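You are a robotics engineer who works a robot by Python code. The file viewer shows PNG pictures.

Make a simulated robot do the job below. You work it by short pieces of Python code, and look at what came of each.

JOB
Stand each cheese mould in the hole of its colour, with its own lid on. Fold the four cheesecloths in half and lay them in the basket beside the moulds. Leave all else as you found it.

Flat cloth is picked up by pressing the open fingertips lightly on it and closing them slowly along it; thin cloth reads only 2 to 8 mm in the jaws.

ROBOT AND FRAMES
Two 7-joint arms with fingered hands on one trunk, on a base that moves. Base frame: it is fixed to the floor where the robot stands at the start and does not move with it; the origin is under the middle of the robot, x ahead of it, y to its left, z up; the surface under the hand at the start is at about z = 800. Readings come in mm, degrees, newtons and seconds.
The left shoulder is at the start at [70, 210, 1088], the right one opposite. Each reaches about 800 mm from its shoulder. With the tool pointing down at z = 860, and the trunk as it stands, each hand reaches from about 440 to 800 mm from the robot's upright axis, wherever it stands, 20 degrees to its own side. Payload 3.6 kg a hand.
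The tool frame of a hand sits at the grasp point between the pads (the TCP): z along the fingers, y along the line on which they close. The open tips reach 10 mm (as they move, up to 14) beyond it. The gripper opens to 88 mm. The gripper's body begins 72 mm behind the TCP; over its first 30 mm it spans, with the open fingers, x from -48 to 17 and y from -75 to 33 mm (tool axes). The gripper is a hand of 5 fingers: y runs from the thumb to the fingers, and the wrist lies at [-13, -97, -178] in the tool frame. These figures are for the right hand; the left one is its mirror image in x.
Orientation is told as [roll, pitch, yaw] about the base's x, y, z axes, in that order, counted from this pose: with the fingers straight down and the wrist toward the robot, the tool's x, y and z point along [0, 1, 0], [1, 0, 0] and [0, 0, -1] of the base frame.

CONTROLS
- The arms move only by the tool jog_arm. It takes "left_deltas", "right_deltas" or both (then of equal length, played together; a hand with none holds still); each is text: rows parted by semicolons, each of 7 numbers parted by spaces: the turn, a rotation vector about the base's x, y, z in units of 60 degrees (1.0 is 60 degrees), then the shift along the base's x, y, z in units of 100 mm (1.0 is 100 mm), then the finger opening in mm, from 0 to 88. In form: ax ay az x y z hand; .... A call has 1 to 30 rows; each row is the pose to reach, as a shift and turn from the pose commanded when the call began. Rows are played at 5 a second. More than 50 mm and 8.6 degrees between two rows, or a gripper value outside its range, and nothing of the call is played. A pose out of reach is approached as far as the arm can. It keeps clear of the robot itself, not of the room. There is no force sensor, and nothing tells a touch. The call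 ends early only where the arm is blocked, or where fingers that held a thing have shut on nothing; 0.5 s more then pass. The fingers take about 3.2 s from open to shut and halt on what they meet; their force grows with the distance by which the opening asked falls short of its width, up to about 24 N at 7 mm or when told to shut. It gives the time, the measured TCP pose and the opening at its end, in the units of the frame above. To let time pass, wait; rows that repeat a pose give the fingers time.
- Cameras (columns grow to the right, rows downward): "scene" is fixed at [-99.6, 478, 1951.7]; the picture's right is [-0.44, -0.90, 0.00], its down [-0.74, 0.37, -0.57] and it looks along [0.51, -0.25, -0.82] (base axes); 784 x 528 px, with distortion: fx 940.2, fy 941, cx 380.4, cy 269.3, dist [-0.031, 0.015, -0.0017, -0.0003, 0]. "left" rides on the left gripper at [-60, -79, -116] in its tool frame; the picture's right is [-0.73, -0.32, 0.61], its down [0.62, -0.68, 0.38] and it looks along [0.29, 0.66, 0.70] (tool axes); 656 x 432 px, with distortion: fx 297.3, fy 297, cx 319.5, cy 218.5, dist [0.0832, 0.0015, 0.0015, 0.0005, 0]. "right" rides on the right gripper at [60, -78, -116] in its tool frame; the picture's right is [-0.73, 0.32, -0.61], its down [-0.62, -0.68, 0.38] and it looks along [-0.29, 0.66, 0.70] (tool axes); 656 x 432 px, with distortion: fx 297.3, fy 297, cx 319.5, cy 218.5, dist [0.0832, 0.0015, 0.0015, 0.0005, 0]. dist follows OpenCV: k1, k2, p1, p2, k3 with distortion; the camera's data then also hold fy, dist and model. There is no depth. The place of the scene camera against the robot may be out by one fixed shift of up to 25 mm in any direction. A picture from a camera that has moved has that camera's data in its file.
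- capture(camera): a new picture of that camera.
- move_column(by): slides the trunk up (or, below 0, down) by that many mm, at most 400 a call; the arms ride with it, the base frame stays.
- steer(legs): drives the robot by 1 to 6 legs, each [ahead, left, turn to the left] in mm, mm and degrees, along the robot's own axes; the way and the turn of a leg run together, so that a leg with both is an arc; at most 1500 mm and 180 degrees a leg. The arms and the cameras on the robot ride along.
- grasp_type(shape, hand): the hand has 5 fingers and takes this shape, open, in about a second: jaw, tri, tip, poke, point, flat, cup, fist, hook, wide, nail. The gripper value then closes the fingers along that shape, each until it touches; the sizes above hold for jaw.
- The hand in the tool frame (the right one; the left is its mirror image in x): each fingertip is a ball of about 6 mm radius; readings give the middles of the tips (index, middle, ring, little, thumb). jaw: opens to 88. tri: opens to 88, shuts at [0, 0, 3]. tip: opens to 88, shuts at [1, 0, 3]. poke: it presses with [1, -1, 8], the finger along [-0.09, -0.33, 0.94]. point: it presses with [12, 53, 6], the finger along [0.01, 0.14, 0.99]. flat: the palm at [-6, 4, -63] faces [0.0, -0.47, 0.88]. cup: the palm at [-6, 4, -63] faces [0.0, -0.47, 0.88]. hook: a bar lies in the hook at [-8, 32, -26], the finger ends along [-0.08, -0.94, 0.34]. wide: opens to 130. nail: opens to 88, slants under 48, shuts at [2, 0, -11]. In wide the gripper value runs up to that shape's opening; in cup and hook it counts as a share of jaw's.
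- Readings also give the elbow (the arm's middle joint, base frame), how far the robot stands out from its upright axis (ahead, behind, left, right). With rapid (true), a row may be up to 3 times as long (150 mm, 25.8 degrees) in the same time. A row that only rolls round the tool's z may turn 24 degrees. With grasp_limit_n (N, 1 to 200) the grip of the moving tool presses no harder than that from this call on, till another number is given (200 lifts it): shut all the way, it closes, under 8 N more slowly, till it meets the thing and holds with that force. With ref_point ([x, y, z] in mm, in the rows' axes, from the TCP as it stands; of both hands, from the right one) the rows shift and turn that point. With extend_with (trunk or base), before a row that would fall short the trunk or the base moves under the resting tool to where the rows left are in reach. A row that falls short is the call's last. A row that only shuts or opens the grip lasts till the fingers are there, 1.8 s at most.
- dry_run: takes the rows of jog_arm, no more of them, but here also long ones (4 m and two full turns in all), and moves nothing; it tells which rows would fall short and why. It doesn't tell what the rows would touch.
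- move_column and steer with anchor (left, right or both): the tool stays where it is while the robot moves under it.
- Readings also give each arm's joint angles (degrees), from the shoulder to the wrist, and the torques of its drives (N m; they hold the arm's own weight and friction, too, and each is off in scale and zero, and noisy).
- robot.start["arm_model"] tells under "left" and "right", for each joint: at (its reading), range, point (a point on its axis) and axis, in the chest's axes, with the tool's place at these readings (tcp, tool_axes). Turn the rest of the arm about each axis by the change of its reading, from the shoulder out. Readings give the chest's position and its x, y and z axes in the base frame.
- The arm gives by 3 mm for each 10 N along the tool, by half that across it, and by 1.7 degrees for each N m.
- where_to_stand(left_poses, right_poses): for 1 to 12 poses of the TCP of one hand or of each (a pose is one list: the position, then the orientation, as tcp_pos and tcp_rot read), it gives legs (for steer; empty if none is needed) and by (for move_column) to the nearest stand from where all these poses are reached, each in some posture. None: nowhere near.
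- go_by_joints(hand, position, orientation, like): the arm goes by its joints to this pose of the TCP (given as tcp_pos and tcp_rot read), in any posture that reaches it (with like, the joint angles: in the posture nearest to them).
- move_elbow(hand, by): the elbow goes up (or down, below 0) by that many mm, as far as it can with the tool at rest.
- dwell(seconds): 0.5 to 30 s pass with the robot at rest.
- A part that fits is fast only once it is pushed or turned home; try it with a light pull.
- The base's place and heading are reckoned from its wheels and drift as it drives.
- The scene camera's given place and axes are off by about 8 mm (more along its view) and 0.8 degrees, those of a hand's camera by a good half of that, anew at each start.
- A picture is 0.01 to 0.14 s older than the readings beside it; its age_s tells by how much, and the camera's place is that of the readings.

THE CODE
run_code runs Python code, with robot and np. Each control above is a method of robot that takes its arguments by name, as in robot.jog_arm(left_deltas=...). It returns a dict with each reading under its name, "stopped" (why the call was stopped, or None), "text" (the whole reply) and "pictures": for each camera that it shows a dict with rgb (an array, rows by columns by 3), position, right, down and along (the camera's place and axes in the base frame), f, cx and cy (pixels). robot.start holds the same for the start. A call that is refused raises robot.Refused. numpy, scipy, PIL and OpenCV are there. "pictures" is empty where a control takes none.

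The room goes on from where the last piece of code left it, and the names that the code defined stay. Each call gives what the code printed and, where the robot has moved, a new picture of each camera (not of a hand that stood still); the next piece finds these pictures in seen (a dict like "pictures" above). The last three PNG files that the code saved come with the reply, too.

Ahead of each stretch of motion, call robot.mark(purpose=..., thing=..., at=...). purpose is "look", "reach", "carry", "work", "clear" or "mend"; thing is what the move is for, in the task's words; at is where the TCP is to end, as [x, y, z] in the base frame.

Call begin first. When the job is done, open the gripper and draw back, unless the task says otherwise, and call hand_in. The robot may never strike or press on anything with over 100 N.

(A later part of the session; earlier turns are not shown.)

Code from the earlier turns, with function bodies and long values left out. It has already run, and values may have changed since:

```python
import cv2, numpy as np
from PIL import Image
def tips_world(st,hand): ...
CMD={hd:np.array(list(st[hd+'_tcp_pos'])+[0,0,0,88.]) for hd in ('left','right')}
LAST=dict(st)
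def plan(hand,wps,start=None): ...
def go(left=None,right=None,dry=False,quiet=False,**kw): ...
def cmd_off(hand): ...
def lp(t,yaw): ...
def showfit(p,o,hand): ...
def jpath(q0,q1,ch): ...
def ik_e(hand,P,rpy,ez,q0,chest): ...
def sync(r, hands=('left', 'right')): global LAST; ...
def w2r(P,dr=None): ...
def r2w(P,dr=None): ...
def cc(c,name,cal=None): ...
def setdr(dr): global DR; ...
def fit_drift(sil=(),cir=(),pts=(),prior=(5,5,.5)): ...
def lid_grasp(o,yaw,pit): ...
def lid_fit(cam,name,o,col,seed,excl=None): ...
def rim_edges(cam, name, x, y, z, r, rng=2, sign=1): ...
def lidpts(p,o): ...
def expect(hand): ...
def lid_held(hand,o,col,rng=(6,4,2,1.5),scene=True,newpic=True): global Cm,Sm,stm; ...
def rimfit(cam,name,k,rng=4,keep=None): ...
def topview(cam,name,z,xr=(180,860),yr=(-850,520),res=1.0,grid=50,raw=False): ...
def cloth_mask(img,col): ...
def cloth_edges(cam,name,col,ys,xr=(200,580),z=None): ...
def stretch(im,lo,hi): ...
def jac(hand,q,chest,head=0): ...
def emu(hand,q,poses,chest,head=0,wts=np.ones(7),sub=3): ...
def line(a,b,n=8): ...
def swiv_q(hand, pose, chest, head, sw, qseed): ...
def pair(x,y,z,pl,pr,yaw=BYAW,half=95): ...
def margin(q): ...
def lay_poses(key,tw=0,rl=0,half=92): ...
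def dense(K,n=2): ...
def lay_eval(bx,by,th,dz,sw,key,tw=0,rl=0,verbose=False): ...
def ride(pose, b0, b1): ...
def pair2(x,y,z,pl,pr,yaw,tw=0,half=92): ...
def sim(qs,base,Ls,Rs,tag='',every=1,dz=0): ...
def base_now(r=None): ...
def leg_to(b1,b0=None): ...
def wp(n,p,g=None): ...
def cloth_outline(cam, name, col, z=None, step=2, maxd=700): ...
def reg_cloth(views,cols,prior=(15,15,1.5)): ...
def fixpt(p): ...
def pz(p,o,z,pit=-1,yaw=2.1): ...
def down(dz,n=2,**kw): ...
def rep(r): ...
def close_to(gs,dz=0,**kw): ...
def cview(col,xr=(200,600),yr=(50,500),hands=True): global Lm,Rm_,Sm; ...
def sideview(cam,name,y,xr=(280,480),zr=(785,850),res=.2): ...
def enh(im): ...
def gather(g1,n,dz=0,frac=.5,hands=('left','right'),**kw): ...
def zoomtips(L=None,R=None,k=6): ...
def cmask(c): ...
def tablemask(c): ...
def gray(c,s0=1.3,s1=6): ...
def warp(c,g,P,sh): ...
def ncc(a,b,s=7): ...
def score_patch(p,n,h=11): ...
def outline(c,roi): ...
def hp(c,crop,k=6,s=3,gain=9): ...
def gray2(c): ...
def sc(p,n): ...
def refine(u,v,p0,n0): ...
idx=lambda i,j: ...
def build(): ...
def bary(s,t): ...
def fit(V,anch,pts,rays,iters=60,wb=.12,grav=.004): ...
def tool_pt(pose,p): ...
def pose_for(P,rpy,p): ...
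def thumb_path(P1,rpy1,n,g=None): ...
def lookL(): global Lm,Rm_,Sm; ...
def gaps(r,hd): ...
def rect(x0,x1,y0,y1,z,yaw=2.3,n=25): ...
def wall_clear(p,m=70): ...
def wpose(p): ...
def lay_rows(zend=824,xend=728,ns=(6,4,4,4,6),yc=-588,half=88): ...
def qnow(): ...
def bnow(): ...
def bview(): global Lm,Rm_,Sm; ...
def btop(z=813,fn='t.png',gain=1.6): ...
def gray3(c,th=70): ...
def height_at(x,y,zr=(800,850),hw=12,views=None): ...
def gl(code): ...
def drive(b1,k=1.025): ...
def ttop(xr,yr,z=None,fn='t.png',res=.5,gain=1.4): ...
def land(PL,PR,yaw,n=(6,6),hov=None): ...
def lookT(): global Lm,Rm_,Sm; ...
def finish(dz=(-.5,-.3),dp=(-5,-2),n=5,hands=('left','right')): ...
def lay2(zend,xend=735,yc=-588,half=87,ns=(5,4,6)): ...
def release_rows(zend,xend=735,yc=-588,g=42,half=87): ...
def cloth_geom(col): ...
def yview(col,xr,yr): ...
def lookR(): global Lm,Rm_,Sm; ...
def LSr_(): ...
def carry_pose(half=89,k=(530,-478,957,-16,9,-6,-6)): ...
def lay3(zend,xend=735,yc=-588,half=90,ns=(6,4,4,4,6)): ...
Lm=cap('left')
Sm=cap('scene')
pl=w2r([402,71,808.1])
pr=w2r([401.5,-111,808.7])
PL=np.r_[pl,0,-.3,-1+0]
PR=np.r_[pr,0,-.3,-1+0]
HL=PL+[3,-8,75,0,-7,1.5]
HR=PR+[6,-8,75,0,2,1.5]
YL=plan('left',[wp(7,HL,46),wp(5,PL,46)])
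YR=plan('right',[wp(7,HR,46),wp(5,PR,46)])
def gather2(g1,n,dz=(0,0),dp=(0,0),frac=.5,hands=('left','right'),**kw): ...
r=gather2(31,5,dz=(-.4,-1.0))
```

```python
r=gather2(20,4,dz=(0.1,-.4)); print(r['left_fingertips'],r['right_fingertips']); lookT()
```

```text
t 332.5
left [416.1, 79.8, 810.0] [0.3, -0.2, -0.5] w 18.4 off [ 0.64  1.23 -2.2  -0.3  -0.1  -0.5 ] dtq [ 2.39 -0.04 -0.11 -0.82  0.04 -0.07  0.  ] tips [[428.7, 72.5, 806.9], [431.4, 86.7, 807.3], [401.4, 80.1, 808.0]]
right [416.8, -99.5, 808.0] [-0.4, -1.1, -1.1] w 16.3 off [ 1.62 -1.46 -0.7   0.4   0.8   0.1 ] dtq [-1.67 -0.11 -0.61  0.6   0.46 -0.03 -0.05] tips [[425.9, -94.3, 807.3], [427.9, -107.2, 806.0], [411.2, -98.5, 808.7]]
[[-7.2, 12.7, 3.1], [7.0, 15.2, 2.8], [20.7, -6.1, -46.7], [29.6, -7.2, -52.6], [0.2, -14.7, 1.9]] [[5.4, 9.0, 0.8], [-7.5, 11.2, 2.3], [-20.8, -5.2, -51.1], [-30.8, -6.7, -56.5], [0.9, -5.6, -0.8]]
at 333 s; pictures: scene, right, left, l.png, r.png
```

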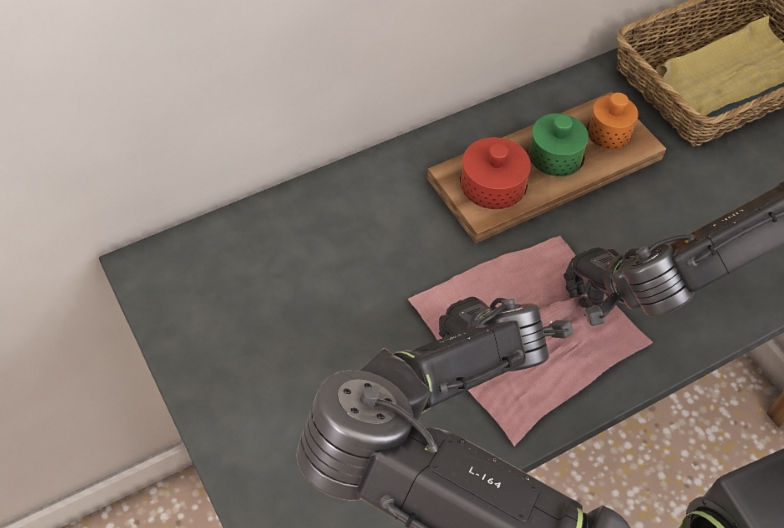

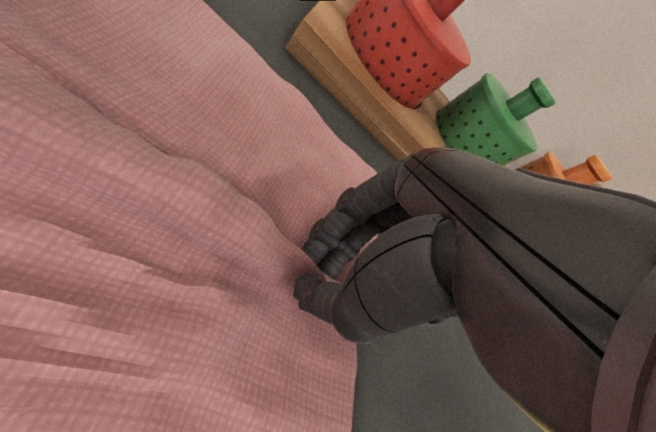

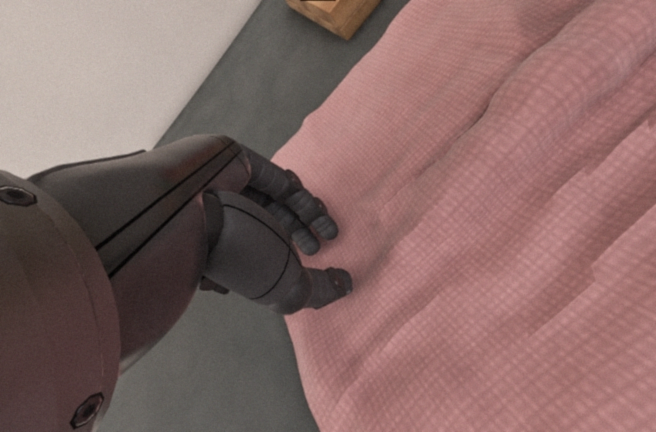

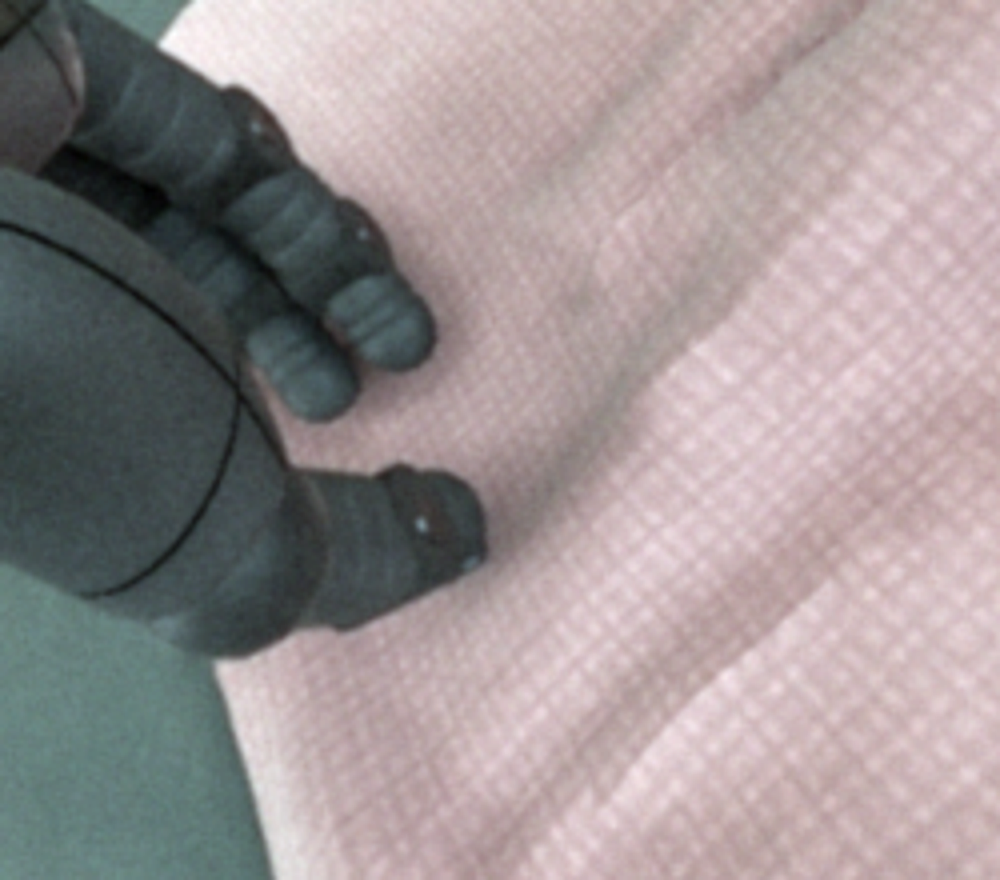

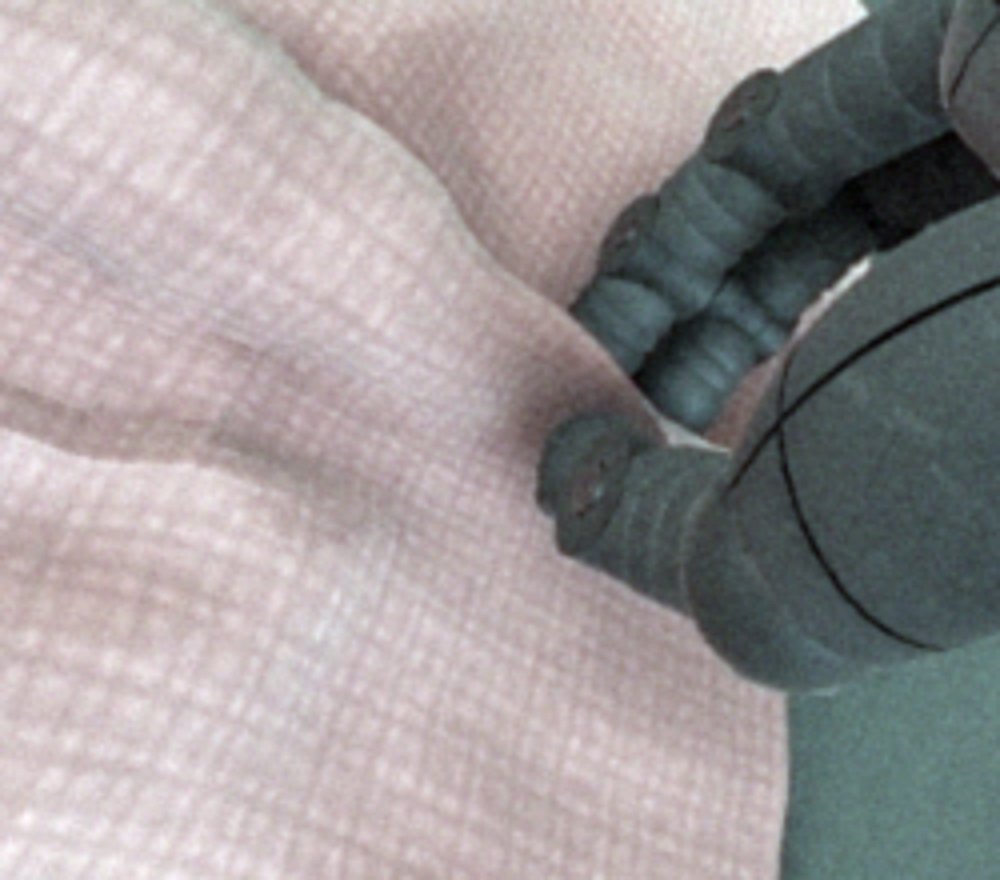

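```python
im=Lm['rgb'][190:340,260:420].astype(float); im=im.mean(2)
from scipy import ndimage as ndi
hp=im-ndi.gaussian_filter(im,12); hp=np.clip(128+hp*7,0,255).astype(np.uint8)
Image.fromarray(hp).resize((1120,1050),Image.BICUBIC).save('l.png')
Image.fromarray(Sm['rgb'][220:470,390:680]).resize((1160,1000),Image.BICUBIC).save('s.png')
```

```text
at 333 s; pictures: l.png, s.png
```

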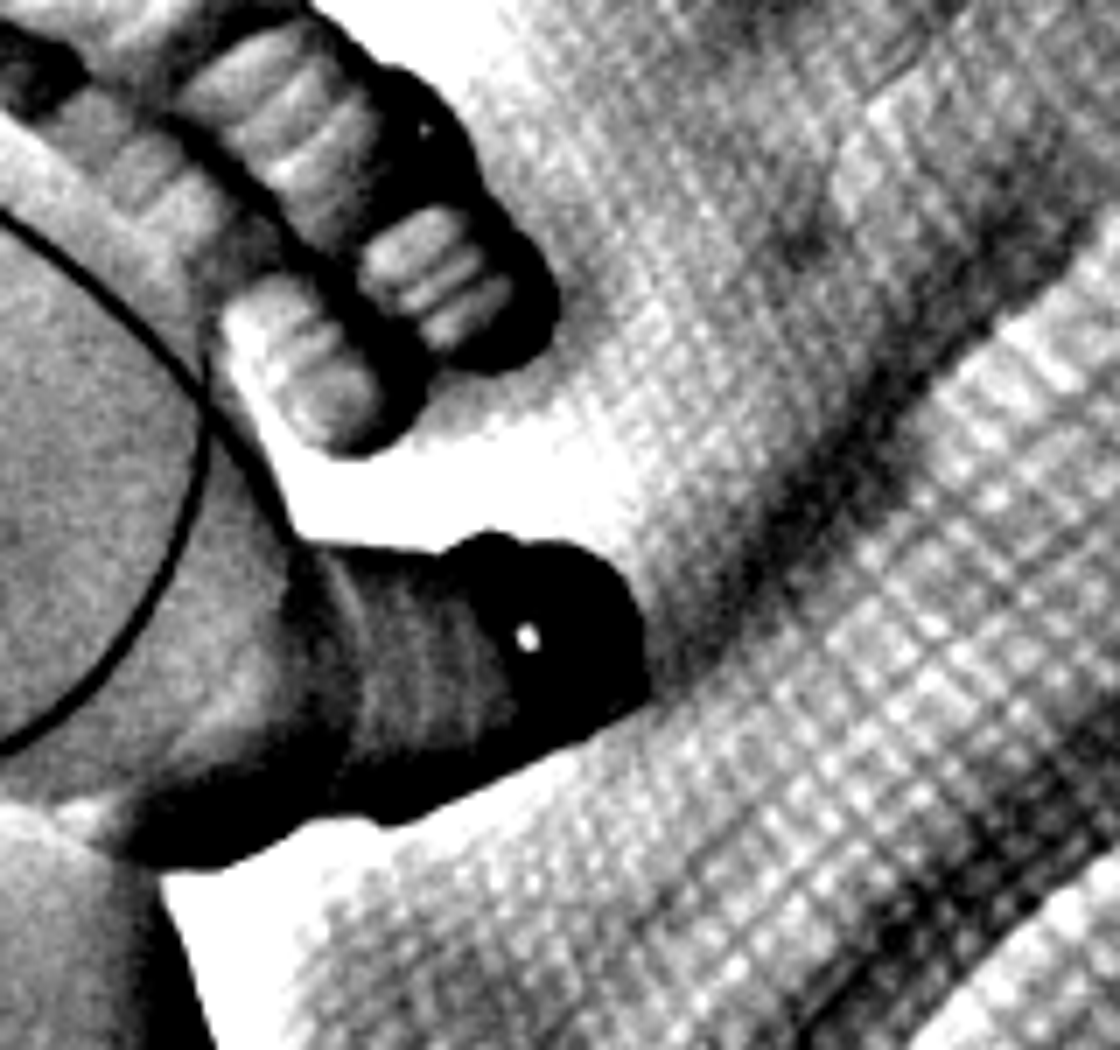

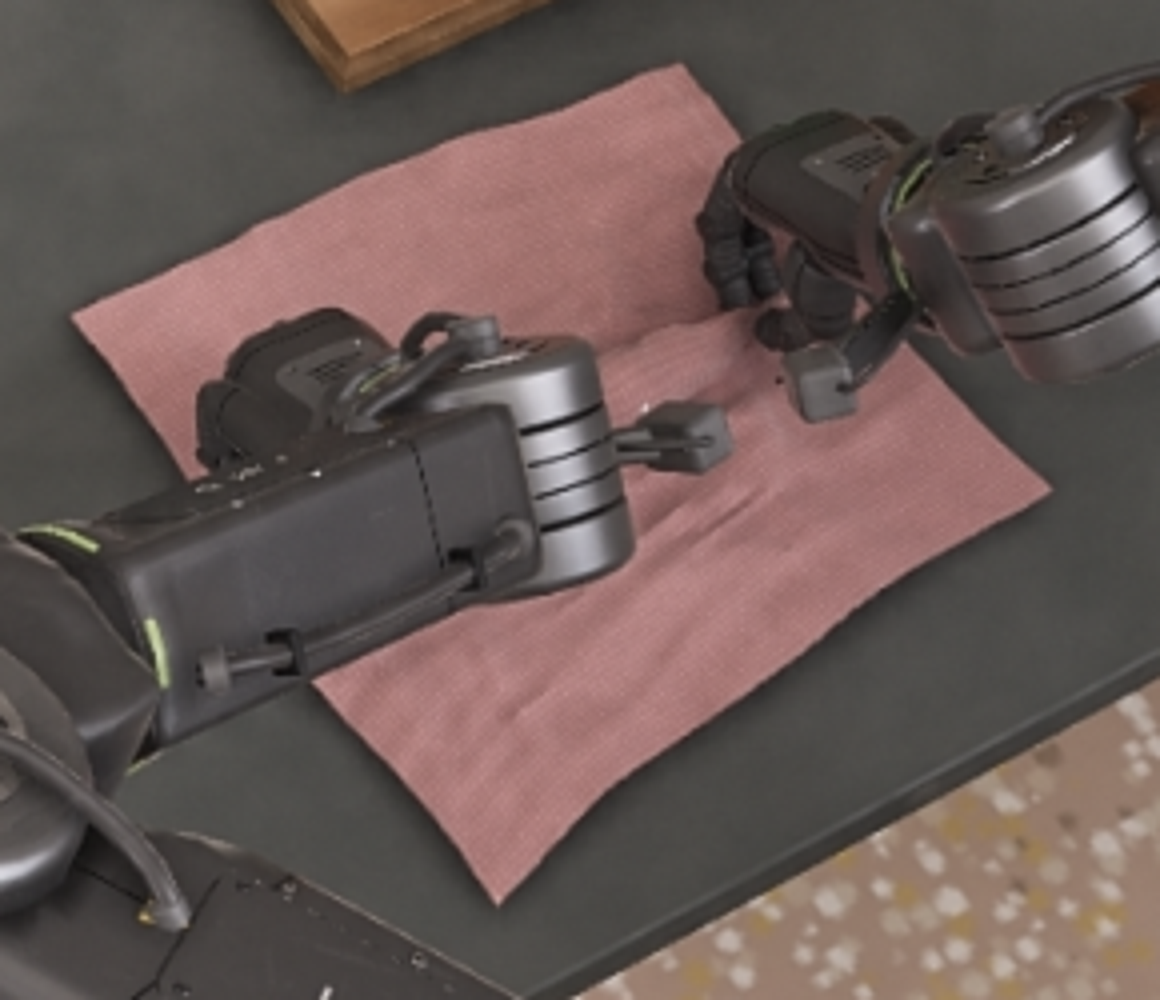

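```python
for y in (-50,-30,-10,10,30):
    print(y,[(x,)+height_at(x,y,(798,830),hw=5) for x in range(370,445,7)])
ttop((330,470),(-130,120),z=806,res=.3)
```

```text
-50 [(370, np.float64(798.0), 0.0), (377, np.float64(798.0), 0.0), (384, np.float64(798.0), 0.28), (391, np.float64(805.6), 0.49), (398, np.float64(823.6), 0.45), (405, np.float64(826.0), 0.62), (412, np.float64(822.0), 0.79), (419, np.float64(817.2), 0.8), (426, np.float64(816.0), 0.75), (433, np.float64(811.2), 0.59), (440, np.float64(810.4), 0.63)]
-30 [(370, np.float64(804.8), 0.66), (377, np.float64(806.0), 0.84), (384, np.float64(809.2), 0.83), (391, np.float64(804.4), 0.52), (398, np.float64(820.0), 0.48), (405, np.float64(823.2), 0.64), (412, np.float64(823.6), 0.73), (419, np.float64(823.2), 0.66), (426, np.float64(819.2), 0.54), (433, np.float64(810.0), 0.63), (440, np.float64(808.8), 0.59)]
-10 [(370, np.float64(816.8), 0.52), (377, np.float64(807.6), 0.79), (384, np.float64(805.2), 0.74), (391, np.float64(818.0), 0.47), (398, np.float64(819.2), 0.63), (405, np.float64(820.0), 0.75), (412, np.float64(814.8), 0.72), (419, np.float64(808.4), 0.77), (426, np.float64(807.6), 0.81), (433, np.float64(807.6), 0.8), (440, np.float64(807.6), 0.75)]
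10 [(370, np.float64(798.0), 0.0), (377, np.float64(804.0), 0.15), (384, np.float64(818.8), 0.32), (391, np.float64(817.2), 0.54), (398, np.float64(818.4), 0.76), (405, np.float64(808.0), 0.6), (412, np.float64(812.8), 0.67), (419, np.float64(808.4), 0.75), (426, np.float64(808.0), 0.7), (433, np.float64(802.4), 0.68), (440, np.float64(810.8), 0.52)]
30 [(370, np.float64(798.0), 0.0), (377, np.float64(798.0), 0.0), (384, np.float64(798.0), 0.0), (391, np.float64(798.0), 0.0), (398, np.float64(803.6), 0.24), (405, np.float64(802.4), 0.35), (412, np.float64(818.0), 0.51), (419, np.float64(809.2), 0.57), (426, np.float64(808.8), 0.72), (433, np.float64(803.6), 0.64), (440, np.float64(804.8), 0.66)]
at 333 s; pictures: t.png
```

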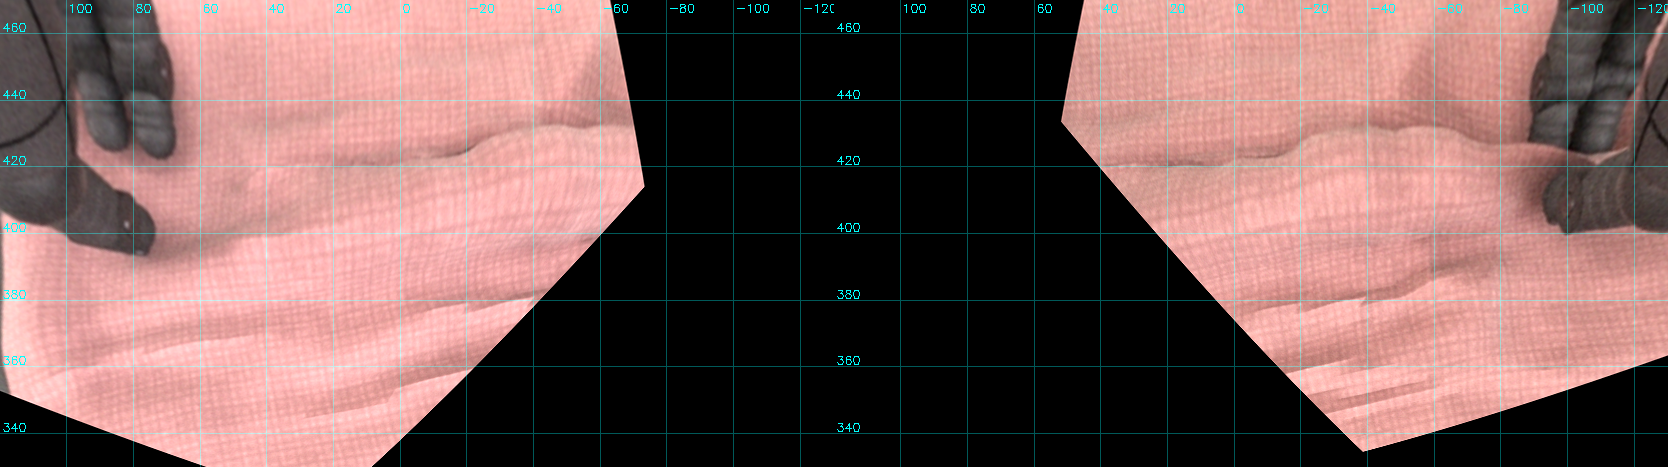

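```python
robot.mark(purpose='mend',thing='pink cheesecloth (left thumb slid over it; pinch anew)',at=[408,81,809])
n=6; YR=np.tile(CMD['right'],(n,1)); t=np.minimum(1,np.arange(1,n+1)/5); g0=CMD['right'][6]; k=np.minimum(1,t*2)
YR[:,6]=g0*(1-t); YR[:,0]+=.15*g0*t; YR[:,2]+=-.1*k; YR[:,4]+=-2*k
YL=plan('left',[wp(2,np.r_[415,81,820,0,-.8,-1],22),wp(4,np.r_[409,81,822,0,-1.5,-1],46)]); YL[:,6]=[20,24,30,36,42,46]
print(YL.round(1))
r=go(left=YL,right=YR,quiet=True); rep(r); print(r['left_fingertips'],r['right_fingertips'],gaps(r,'right')); lookT(); ttop((330,470),(-130,130),z=806,res=.3)
```

```text
[[416.1  81.  813.6   0.   -0.5  -1.   20. ]
 [415.   81.  820.    0.   -0.8  -1.   24. ]
 [413.5  81.  820.9   0.   -1.   -1.   30. ]
 [411.5  81.  821.5   0.   -1.3  -1.   36. ]
 [409.7  81.  821.9   0.   -1.4  -1.   42. ]
 [409.   81.  822.    0.   -1.5  -1.   46. ]]
left [409.6, 77.9, 823.1] [0.3, -1.2, -1.0] w 44.2 off [-0.6  3.1 -1.1 -0.3 -0.3  0. ] dtq [ 2.34  0.16  0.17 -0.6  -0.01 -0.18  0.01] tips [[437.4, 69.7, 819.8], [438.7, 84.7, 821.0], [378.8, 78.5, 819.4]]
right [419.2, -99.6, 808.7] [-0.3, -2.9, -1.1] w 6.8 off [ 2.22 -1.36 -1.5   0.3   0.6   0.1 ] dtq [-1.54 -0.04 -1.29  0.19  0.38 -0.08 -0.09] tips [[425.6, -92.8, 807.1], [426.5, -107.1, 807.0], [415.3, -98.2, 807.1]]
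[[-7.7, 27.9, 3.8], [7.3, 28.9, 2.7], [20.7, -6.1, -46.7], [29.6, -7.2, -52.6], [0.0, -30.9, 3.1]] [[6.9, 6.2, 1.9], [-7.3, 7.3, 2.1], [-20.9, -4.3, -55.9], [-30.8, -4.4, -59.0], [1.3, -4.0, 1.4]] [11.6 14.2]
at 335 s; pictures: scene, right, left, l.png, r.png, t.png
```

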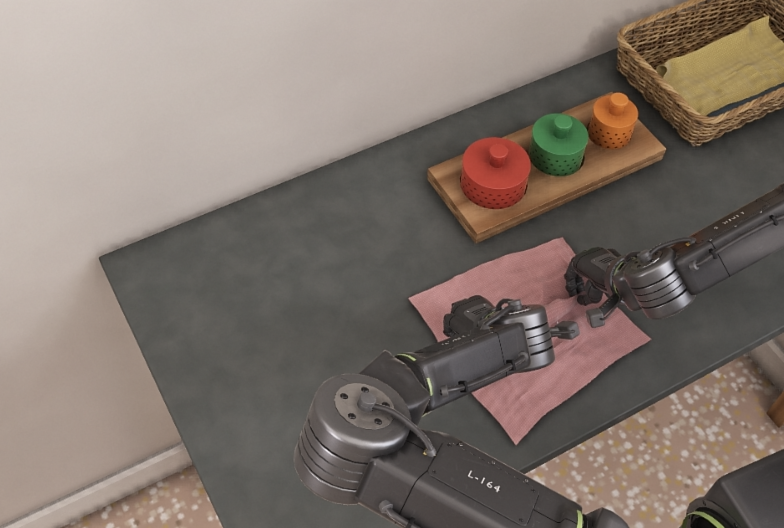

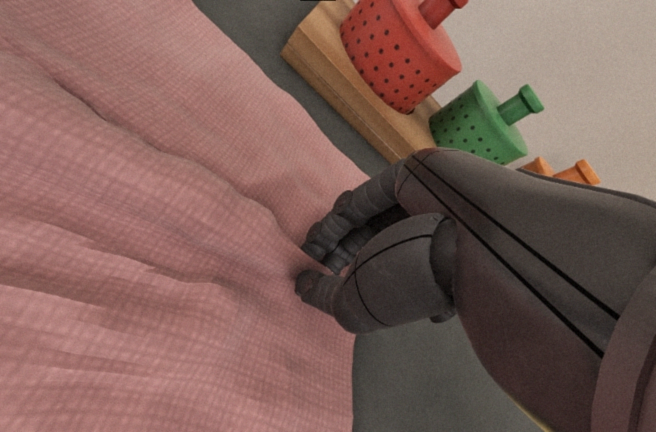

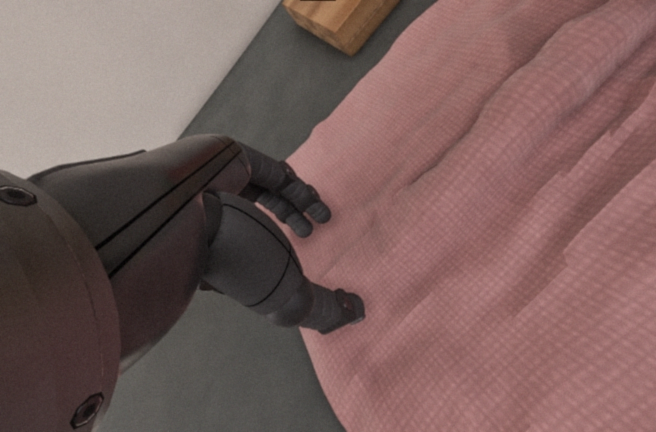

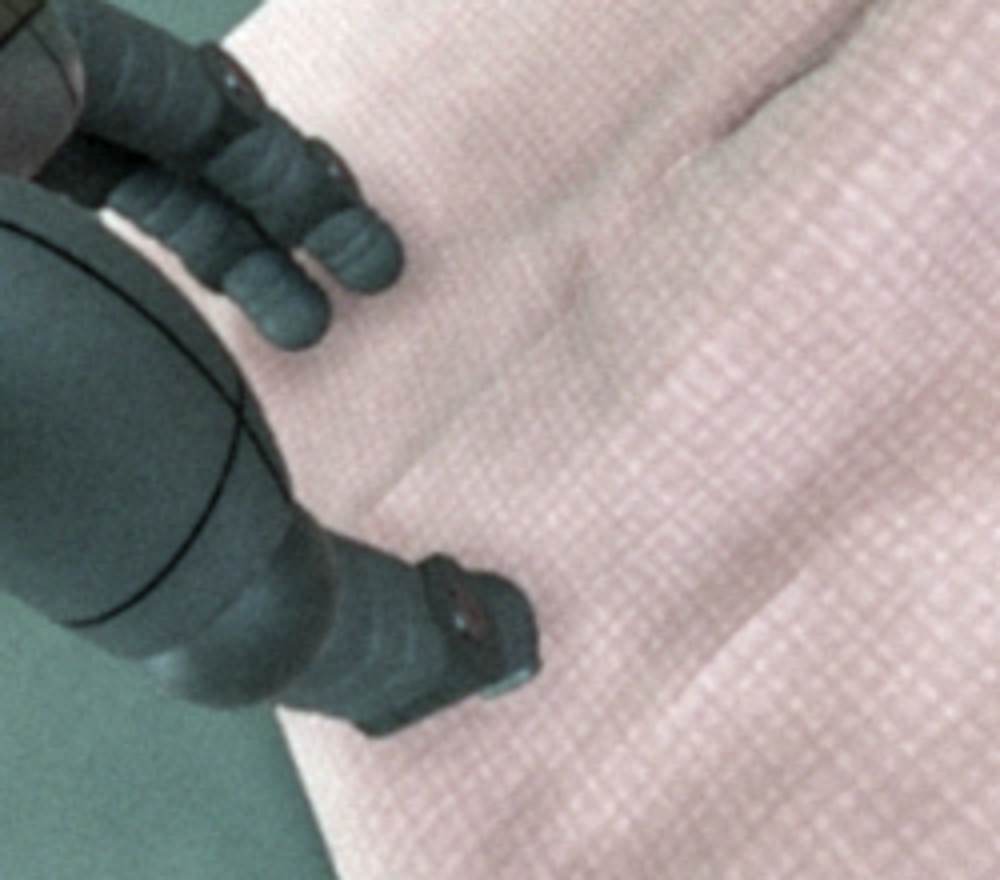

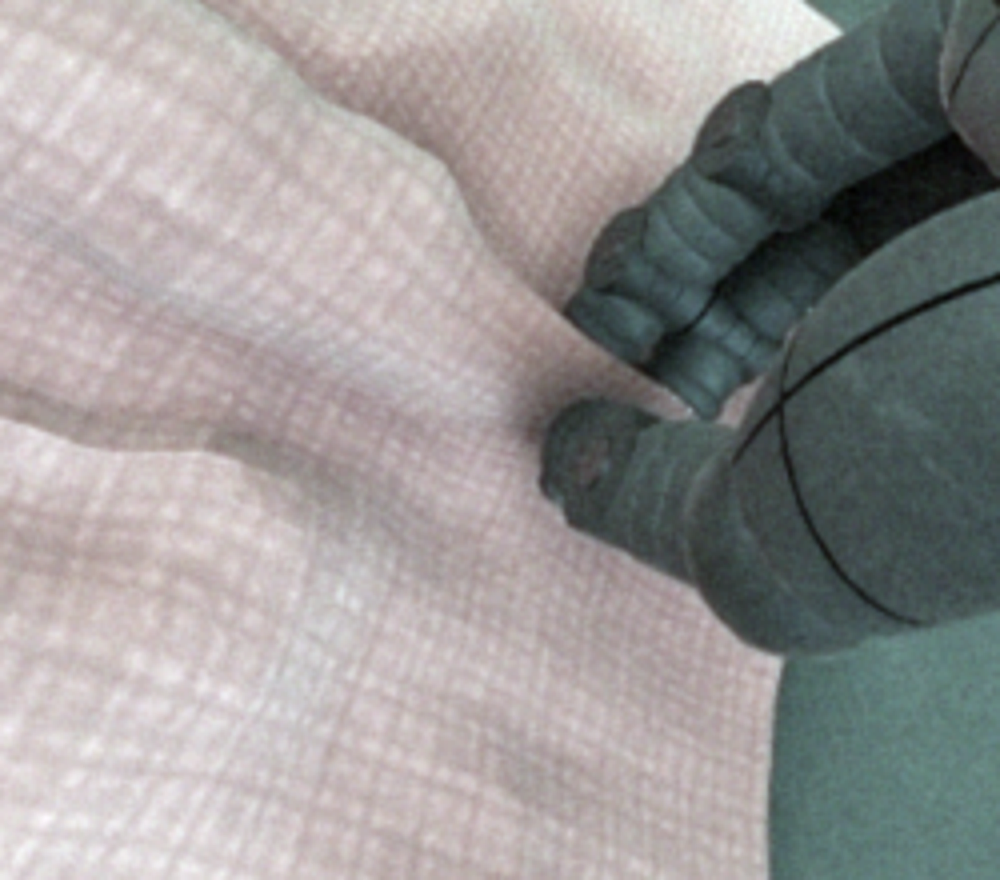

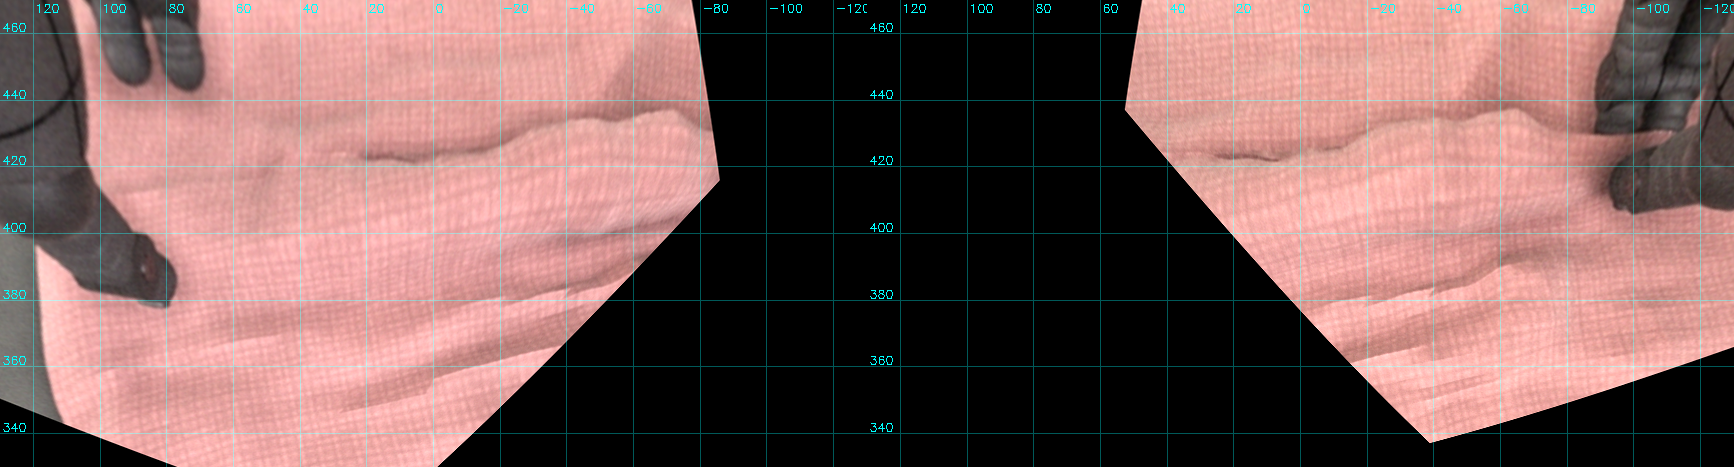

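```python
r=go(left=[wp(4,np.r_[406,81,808.5,0,-1.5,-1],46)],quiet=True); rep(r); print(r['left_fingertips']); lookT()
```

```text
left [406.8, 78.1, 810.8] [0.2, -1.2, -0.9] w 44.2 off [-0.8  2.9 -2.3 -0.2 -0.3 -0.1] dtq [ 1.18 -0.74 -0.47 -0.65  0.37 -0.07 -0.09] tips [[434.6, 70.0, 807.6], [435.9, 85.0, 808.7], [377.7, 79.0, 807.4]]
right [419.2, -99.6, 808.7] [-0.4, -2.9, -1.1] w 6.8 off [ 2.22 -1.36 -1.5   0.4   0.6   0.1 ] dtq [-1.85 -0.1  -1.46  0.02  0.32  0.    0.  ] tips [[425.6, -92.8, 807.1], [426.5, -107.1, 807.0], [415.3, -98.2, 807.1]]
[[-7.7, 27.9, 3.8], [7.3, 28.9, 2.7], [20.7, -6.1, -46.7], [29.6, -7.2, -52.6], [0.4, -29.2, 2.8]]
at 336 s; pictures: scene, left, l.png, r.png
```

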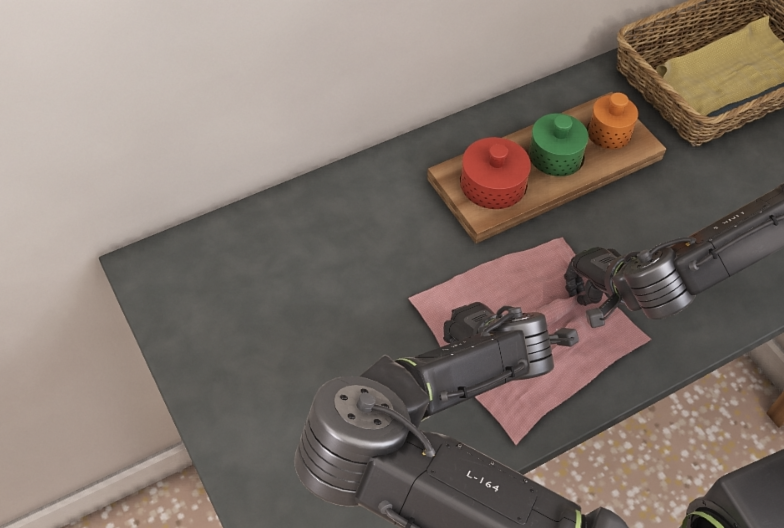

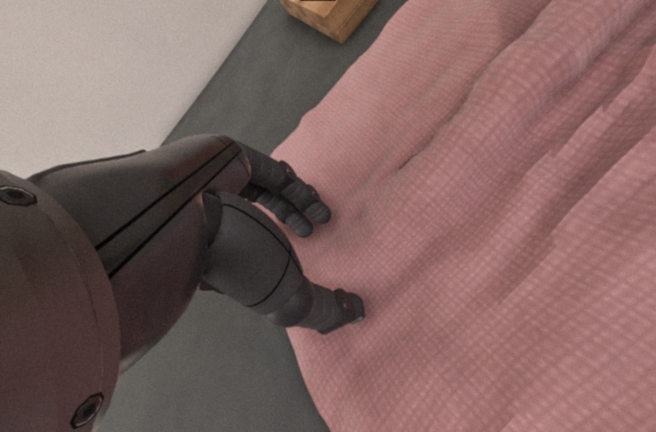

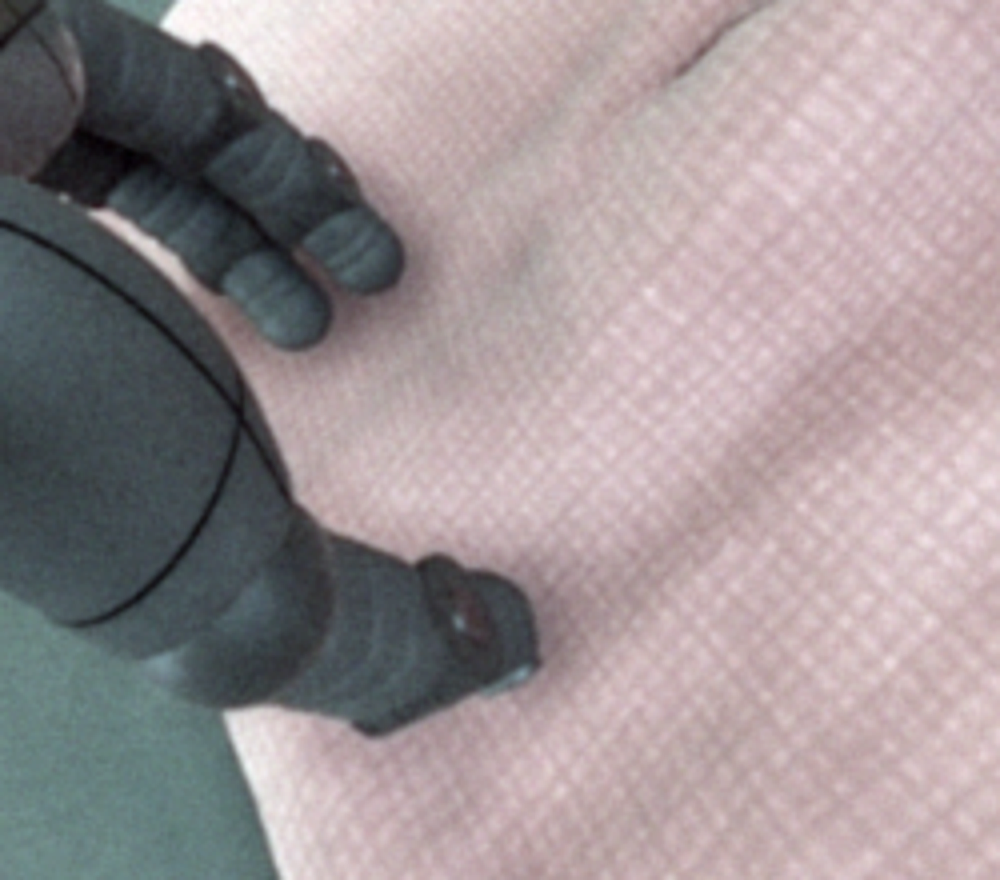

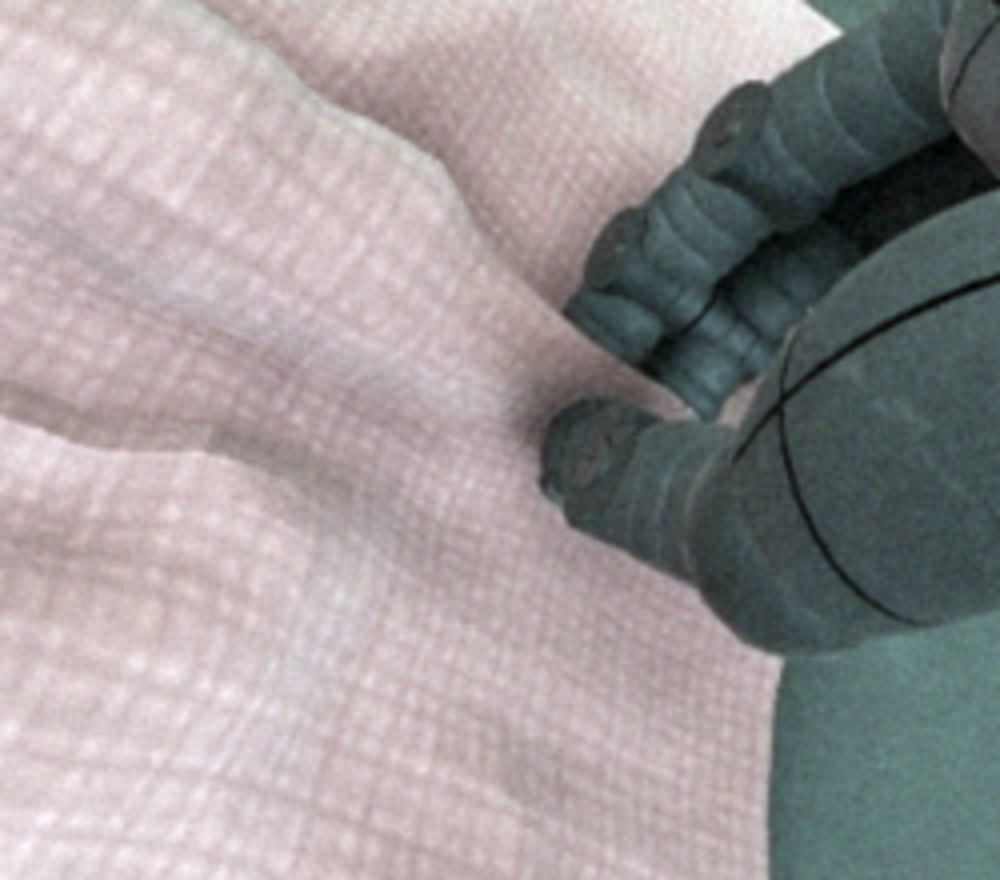

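```python
robot.mark(purpose='work',thing='pink cheesecloth (pinch its mid-line)',at=[418,80,808])
r=gather2(31,5,dz=(-.7,0),hands=('left',)); print(r['left_fingertips']); lookT()
```

```text
t 338.0
left [412.6, 77.0, 810.1] [0.2, -1.0, -1.0] w 32.0 off [ 0.9   3.87 -2.3  -0.2  -0.5   0.  ] dtq [ 1.56 -0.22 -0.59 -1.84 -0.22 -0.15  0.03] tips [[429.6, 69.3, 807.8], [430.7, 84.1, 807.7], [389.0, 77.8, 808.2]]
right [419.0, -99.6, 808.7] [-0.3, -3.0, -1.1] w 6.8 off [ 2.42 -1.36 -1.5   0.3   0.7   0.1 ] dtq [-1.26  0.22 -1.47  0.21  0.44  0.01 -0.04] tips [[425.4, -92.8, 807.1], [425.2, -107.6, 808.0], [415.1, -98.2, 807.1]]
[[-7.4, 17.1, 2.6], [7.4, 17.9, 2.7], [20.6, -5.7, -49.1], [30.2, -6.9, -54.1], [0.4, -23.6, 1.5]]
at 338 s; pictures: scene, left, l.png, r.png
```

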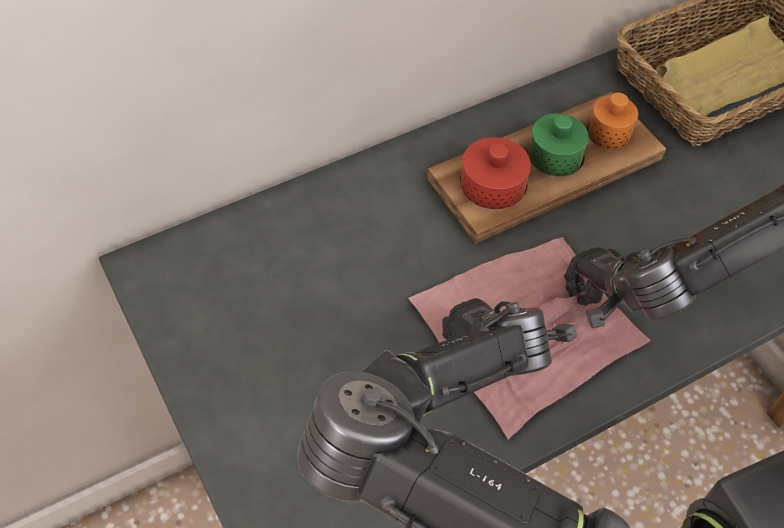

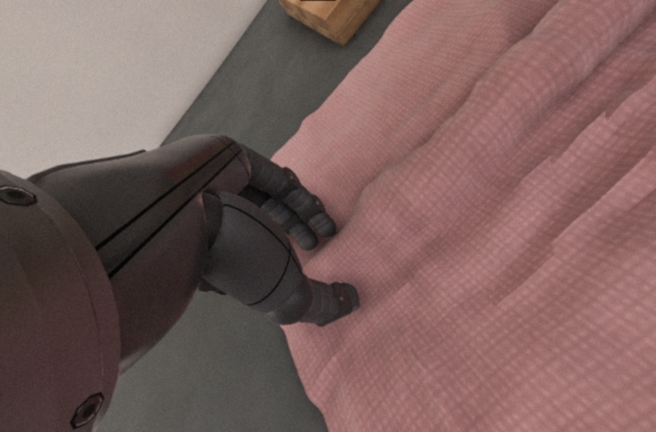

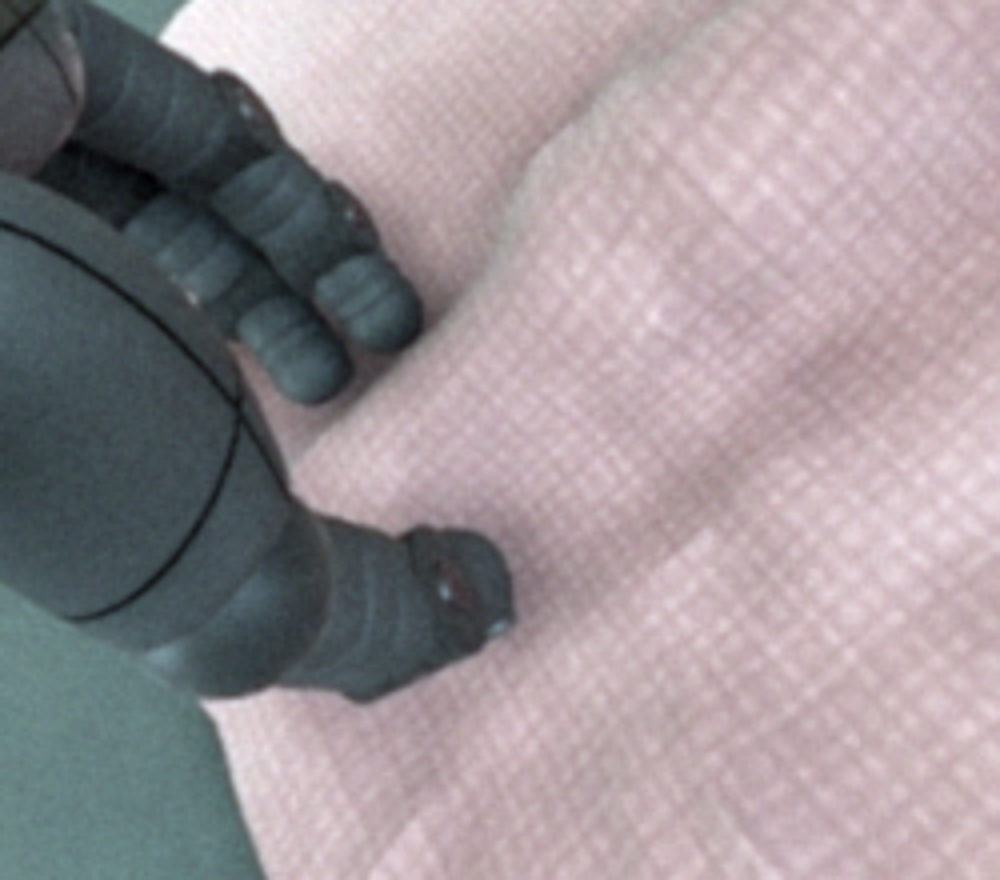

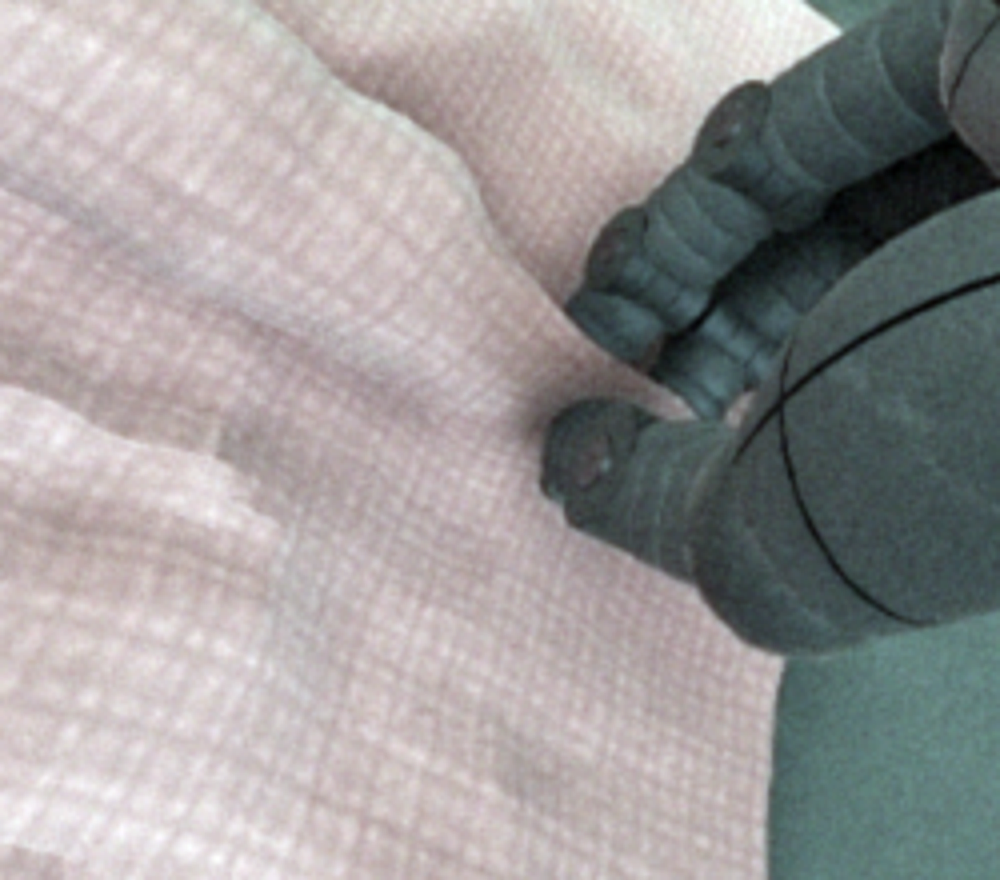

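```python
print(CMD); print(LAST['clock']); c=robot.capture(camera='left'); print({k:c[k] for k in c if k in('clock','left_tcp_pos','left_tcp_rot','right_tcp_pos','right_tcp_rot','left_fingertips','right_fingertips')})
```

```text
{'left': array([413.5 ,  80.87, 807.8 ,   0.  ,  -1.5 ,  -1.  ,  31.  ]), 'right': array([ 421.42, -100.96,  807.2 ,    0.  ,   -2.3 ,   -1.  ,    0.  ])}
338.0
{}
at 338 s; pictures: none, as the robot has not moved
```

```python
r=gather2(20,4,dz=(-.4,0),hands=('left',)); print(r['left_fingertips'])
r=finish(dz=(-.1,0),dp=(-2,0),hands=('left',)); lookT()
```

```text
t 339.5
left [418.1, 77.5, 810.2] [0.2, -1.1, -1.0] w 17.3 off [ 0.9   3.27 -2.8  -0.2  -0.4   0.  ] dtq [ 1.44 -0.38 -1.18 -2.15  0.1  -0.25 -0.11] tips [[430.6, 70.4, 807.9], [431.1, 84.9, 806.8], [401.2, 77.9, 808.5]]
right [419.0, -99.7, 808.7] [-0.3, -3.0, -1.1] w 6.8 off [ 2.42 -1.26 -1.5   0.3   0.7   0.1 ] dtq [-1.23  0.09 -1.28  0.1   0.49 -0.11 -0.11] tips [[425.4, -92.9, 807.1], [425.2, -107.7, 808.0], [415.1, -98.3, 807.1]]
[[-6.9, 12.6, 2.5], [7.6, 12.8, 3.7], [20.8, -6.1, -50.4], [30.7, -5.9, -55.2], [0.1, -16.9, 1.4]]
left [422.3, 77.8, 809.3] [0.2, -3.2, -0.8] w 7.8 off [-0.3   2.92 -2.   -0.2  -0.3  -0.2 ] dtq [ 2.69  0.11 -0.17 -0.67  0.2  -0.02 -0.05] tips [[427.1, 71.3, 807.3], [428.5, 85.6, 809.2], [416.9, 77.2, 808.9]]
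right [419.1, -99.6, 808.7] [-0.4, -2.9, -1.1] w 6.8 off [ 2.32 -1.36 -1.5   0.4   0.6   0.1 ] dtq [-1.23  0.47 -1.78 -0.03  0.28  0.01  0.  ] tips [[425.5, -92.8, 807.1], [425.3, -107.6, 808.0], [415.2, -98.2, 807.1]]
[[-6.4, 4.8, 2.2], [7.9, 6.1, 0.5], [21.5, -6.0, -53.9], [30.6, -5.2, -59.5], [-0.7, -5.4, 0.1]] [[6.9, 6.2, 1.9], [-7.9, 6.3, 1.1], [-20.9, -4.3, -55.9], [-30.8, -4.4, -59.0], [1.3, -4.0, 1.4]] [11.9 14.4] [11.6 13.8]
at 342 s; pictures: scene, left, l.png, r.png
```

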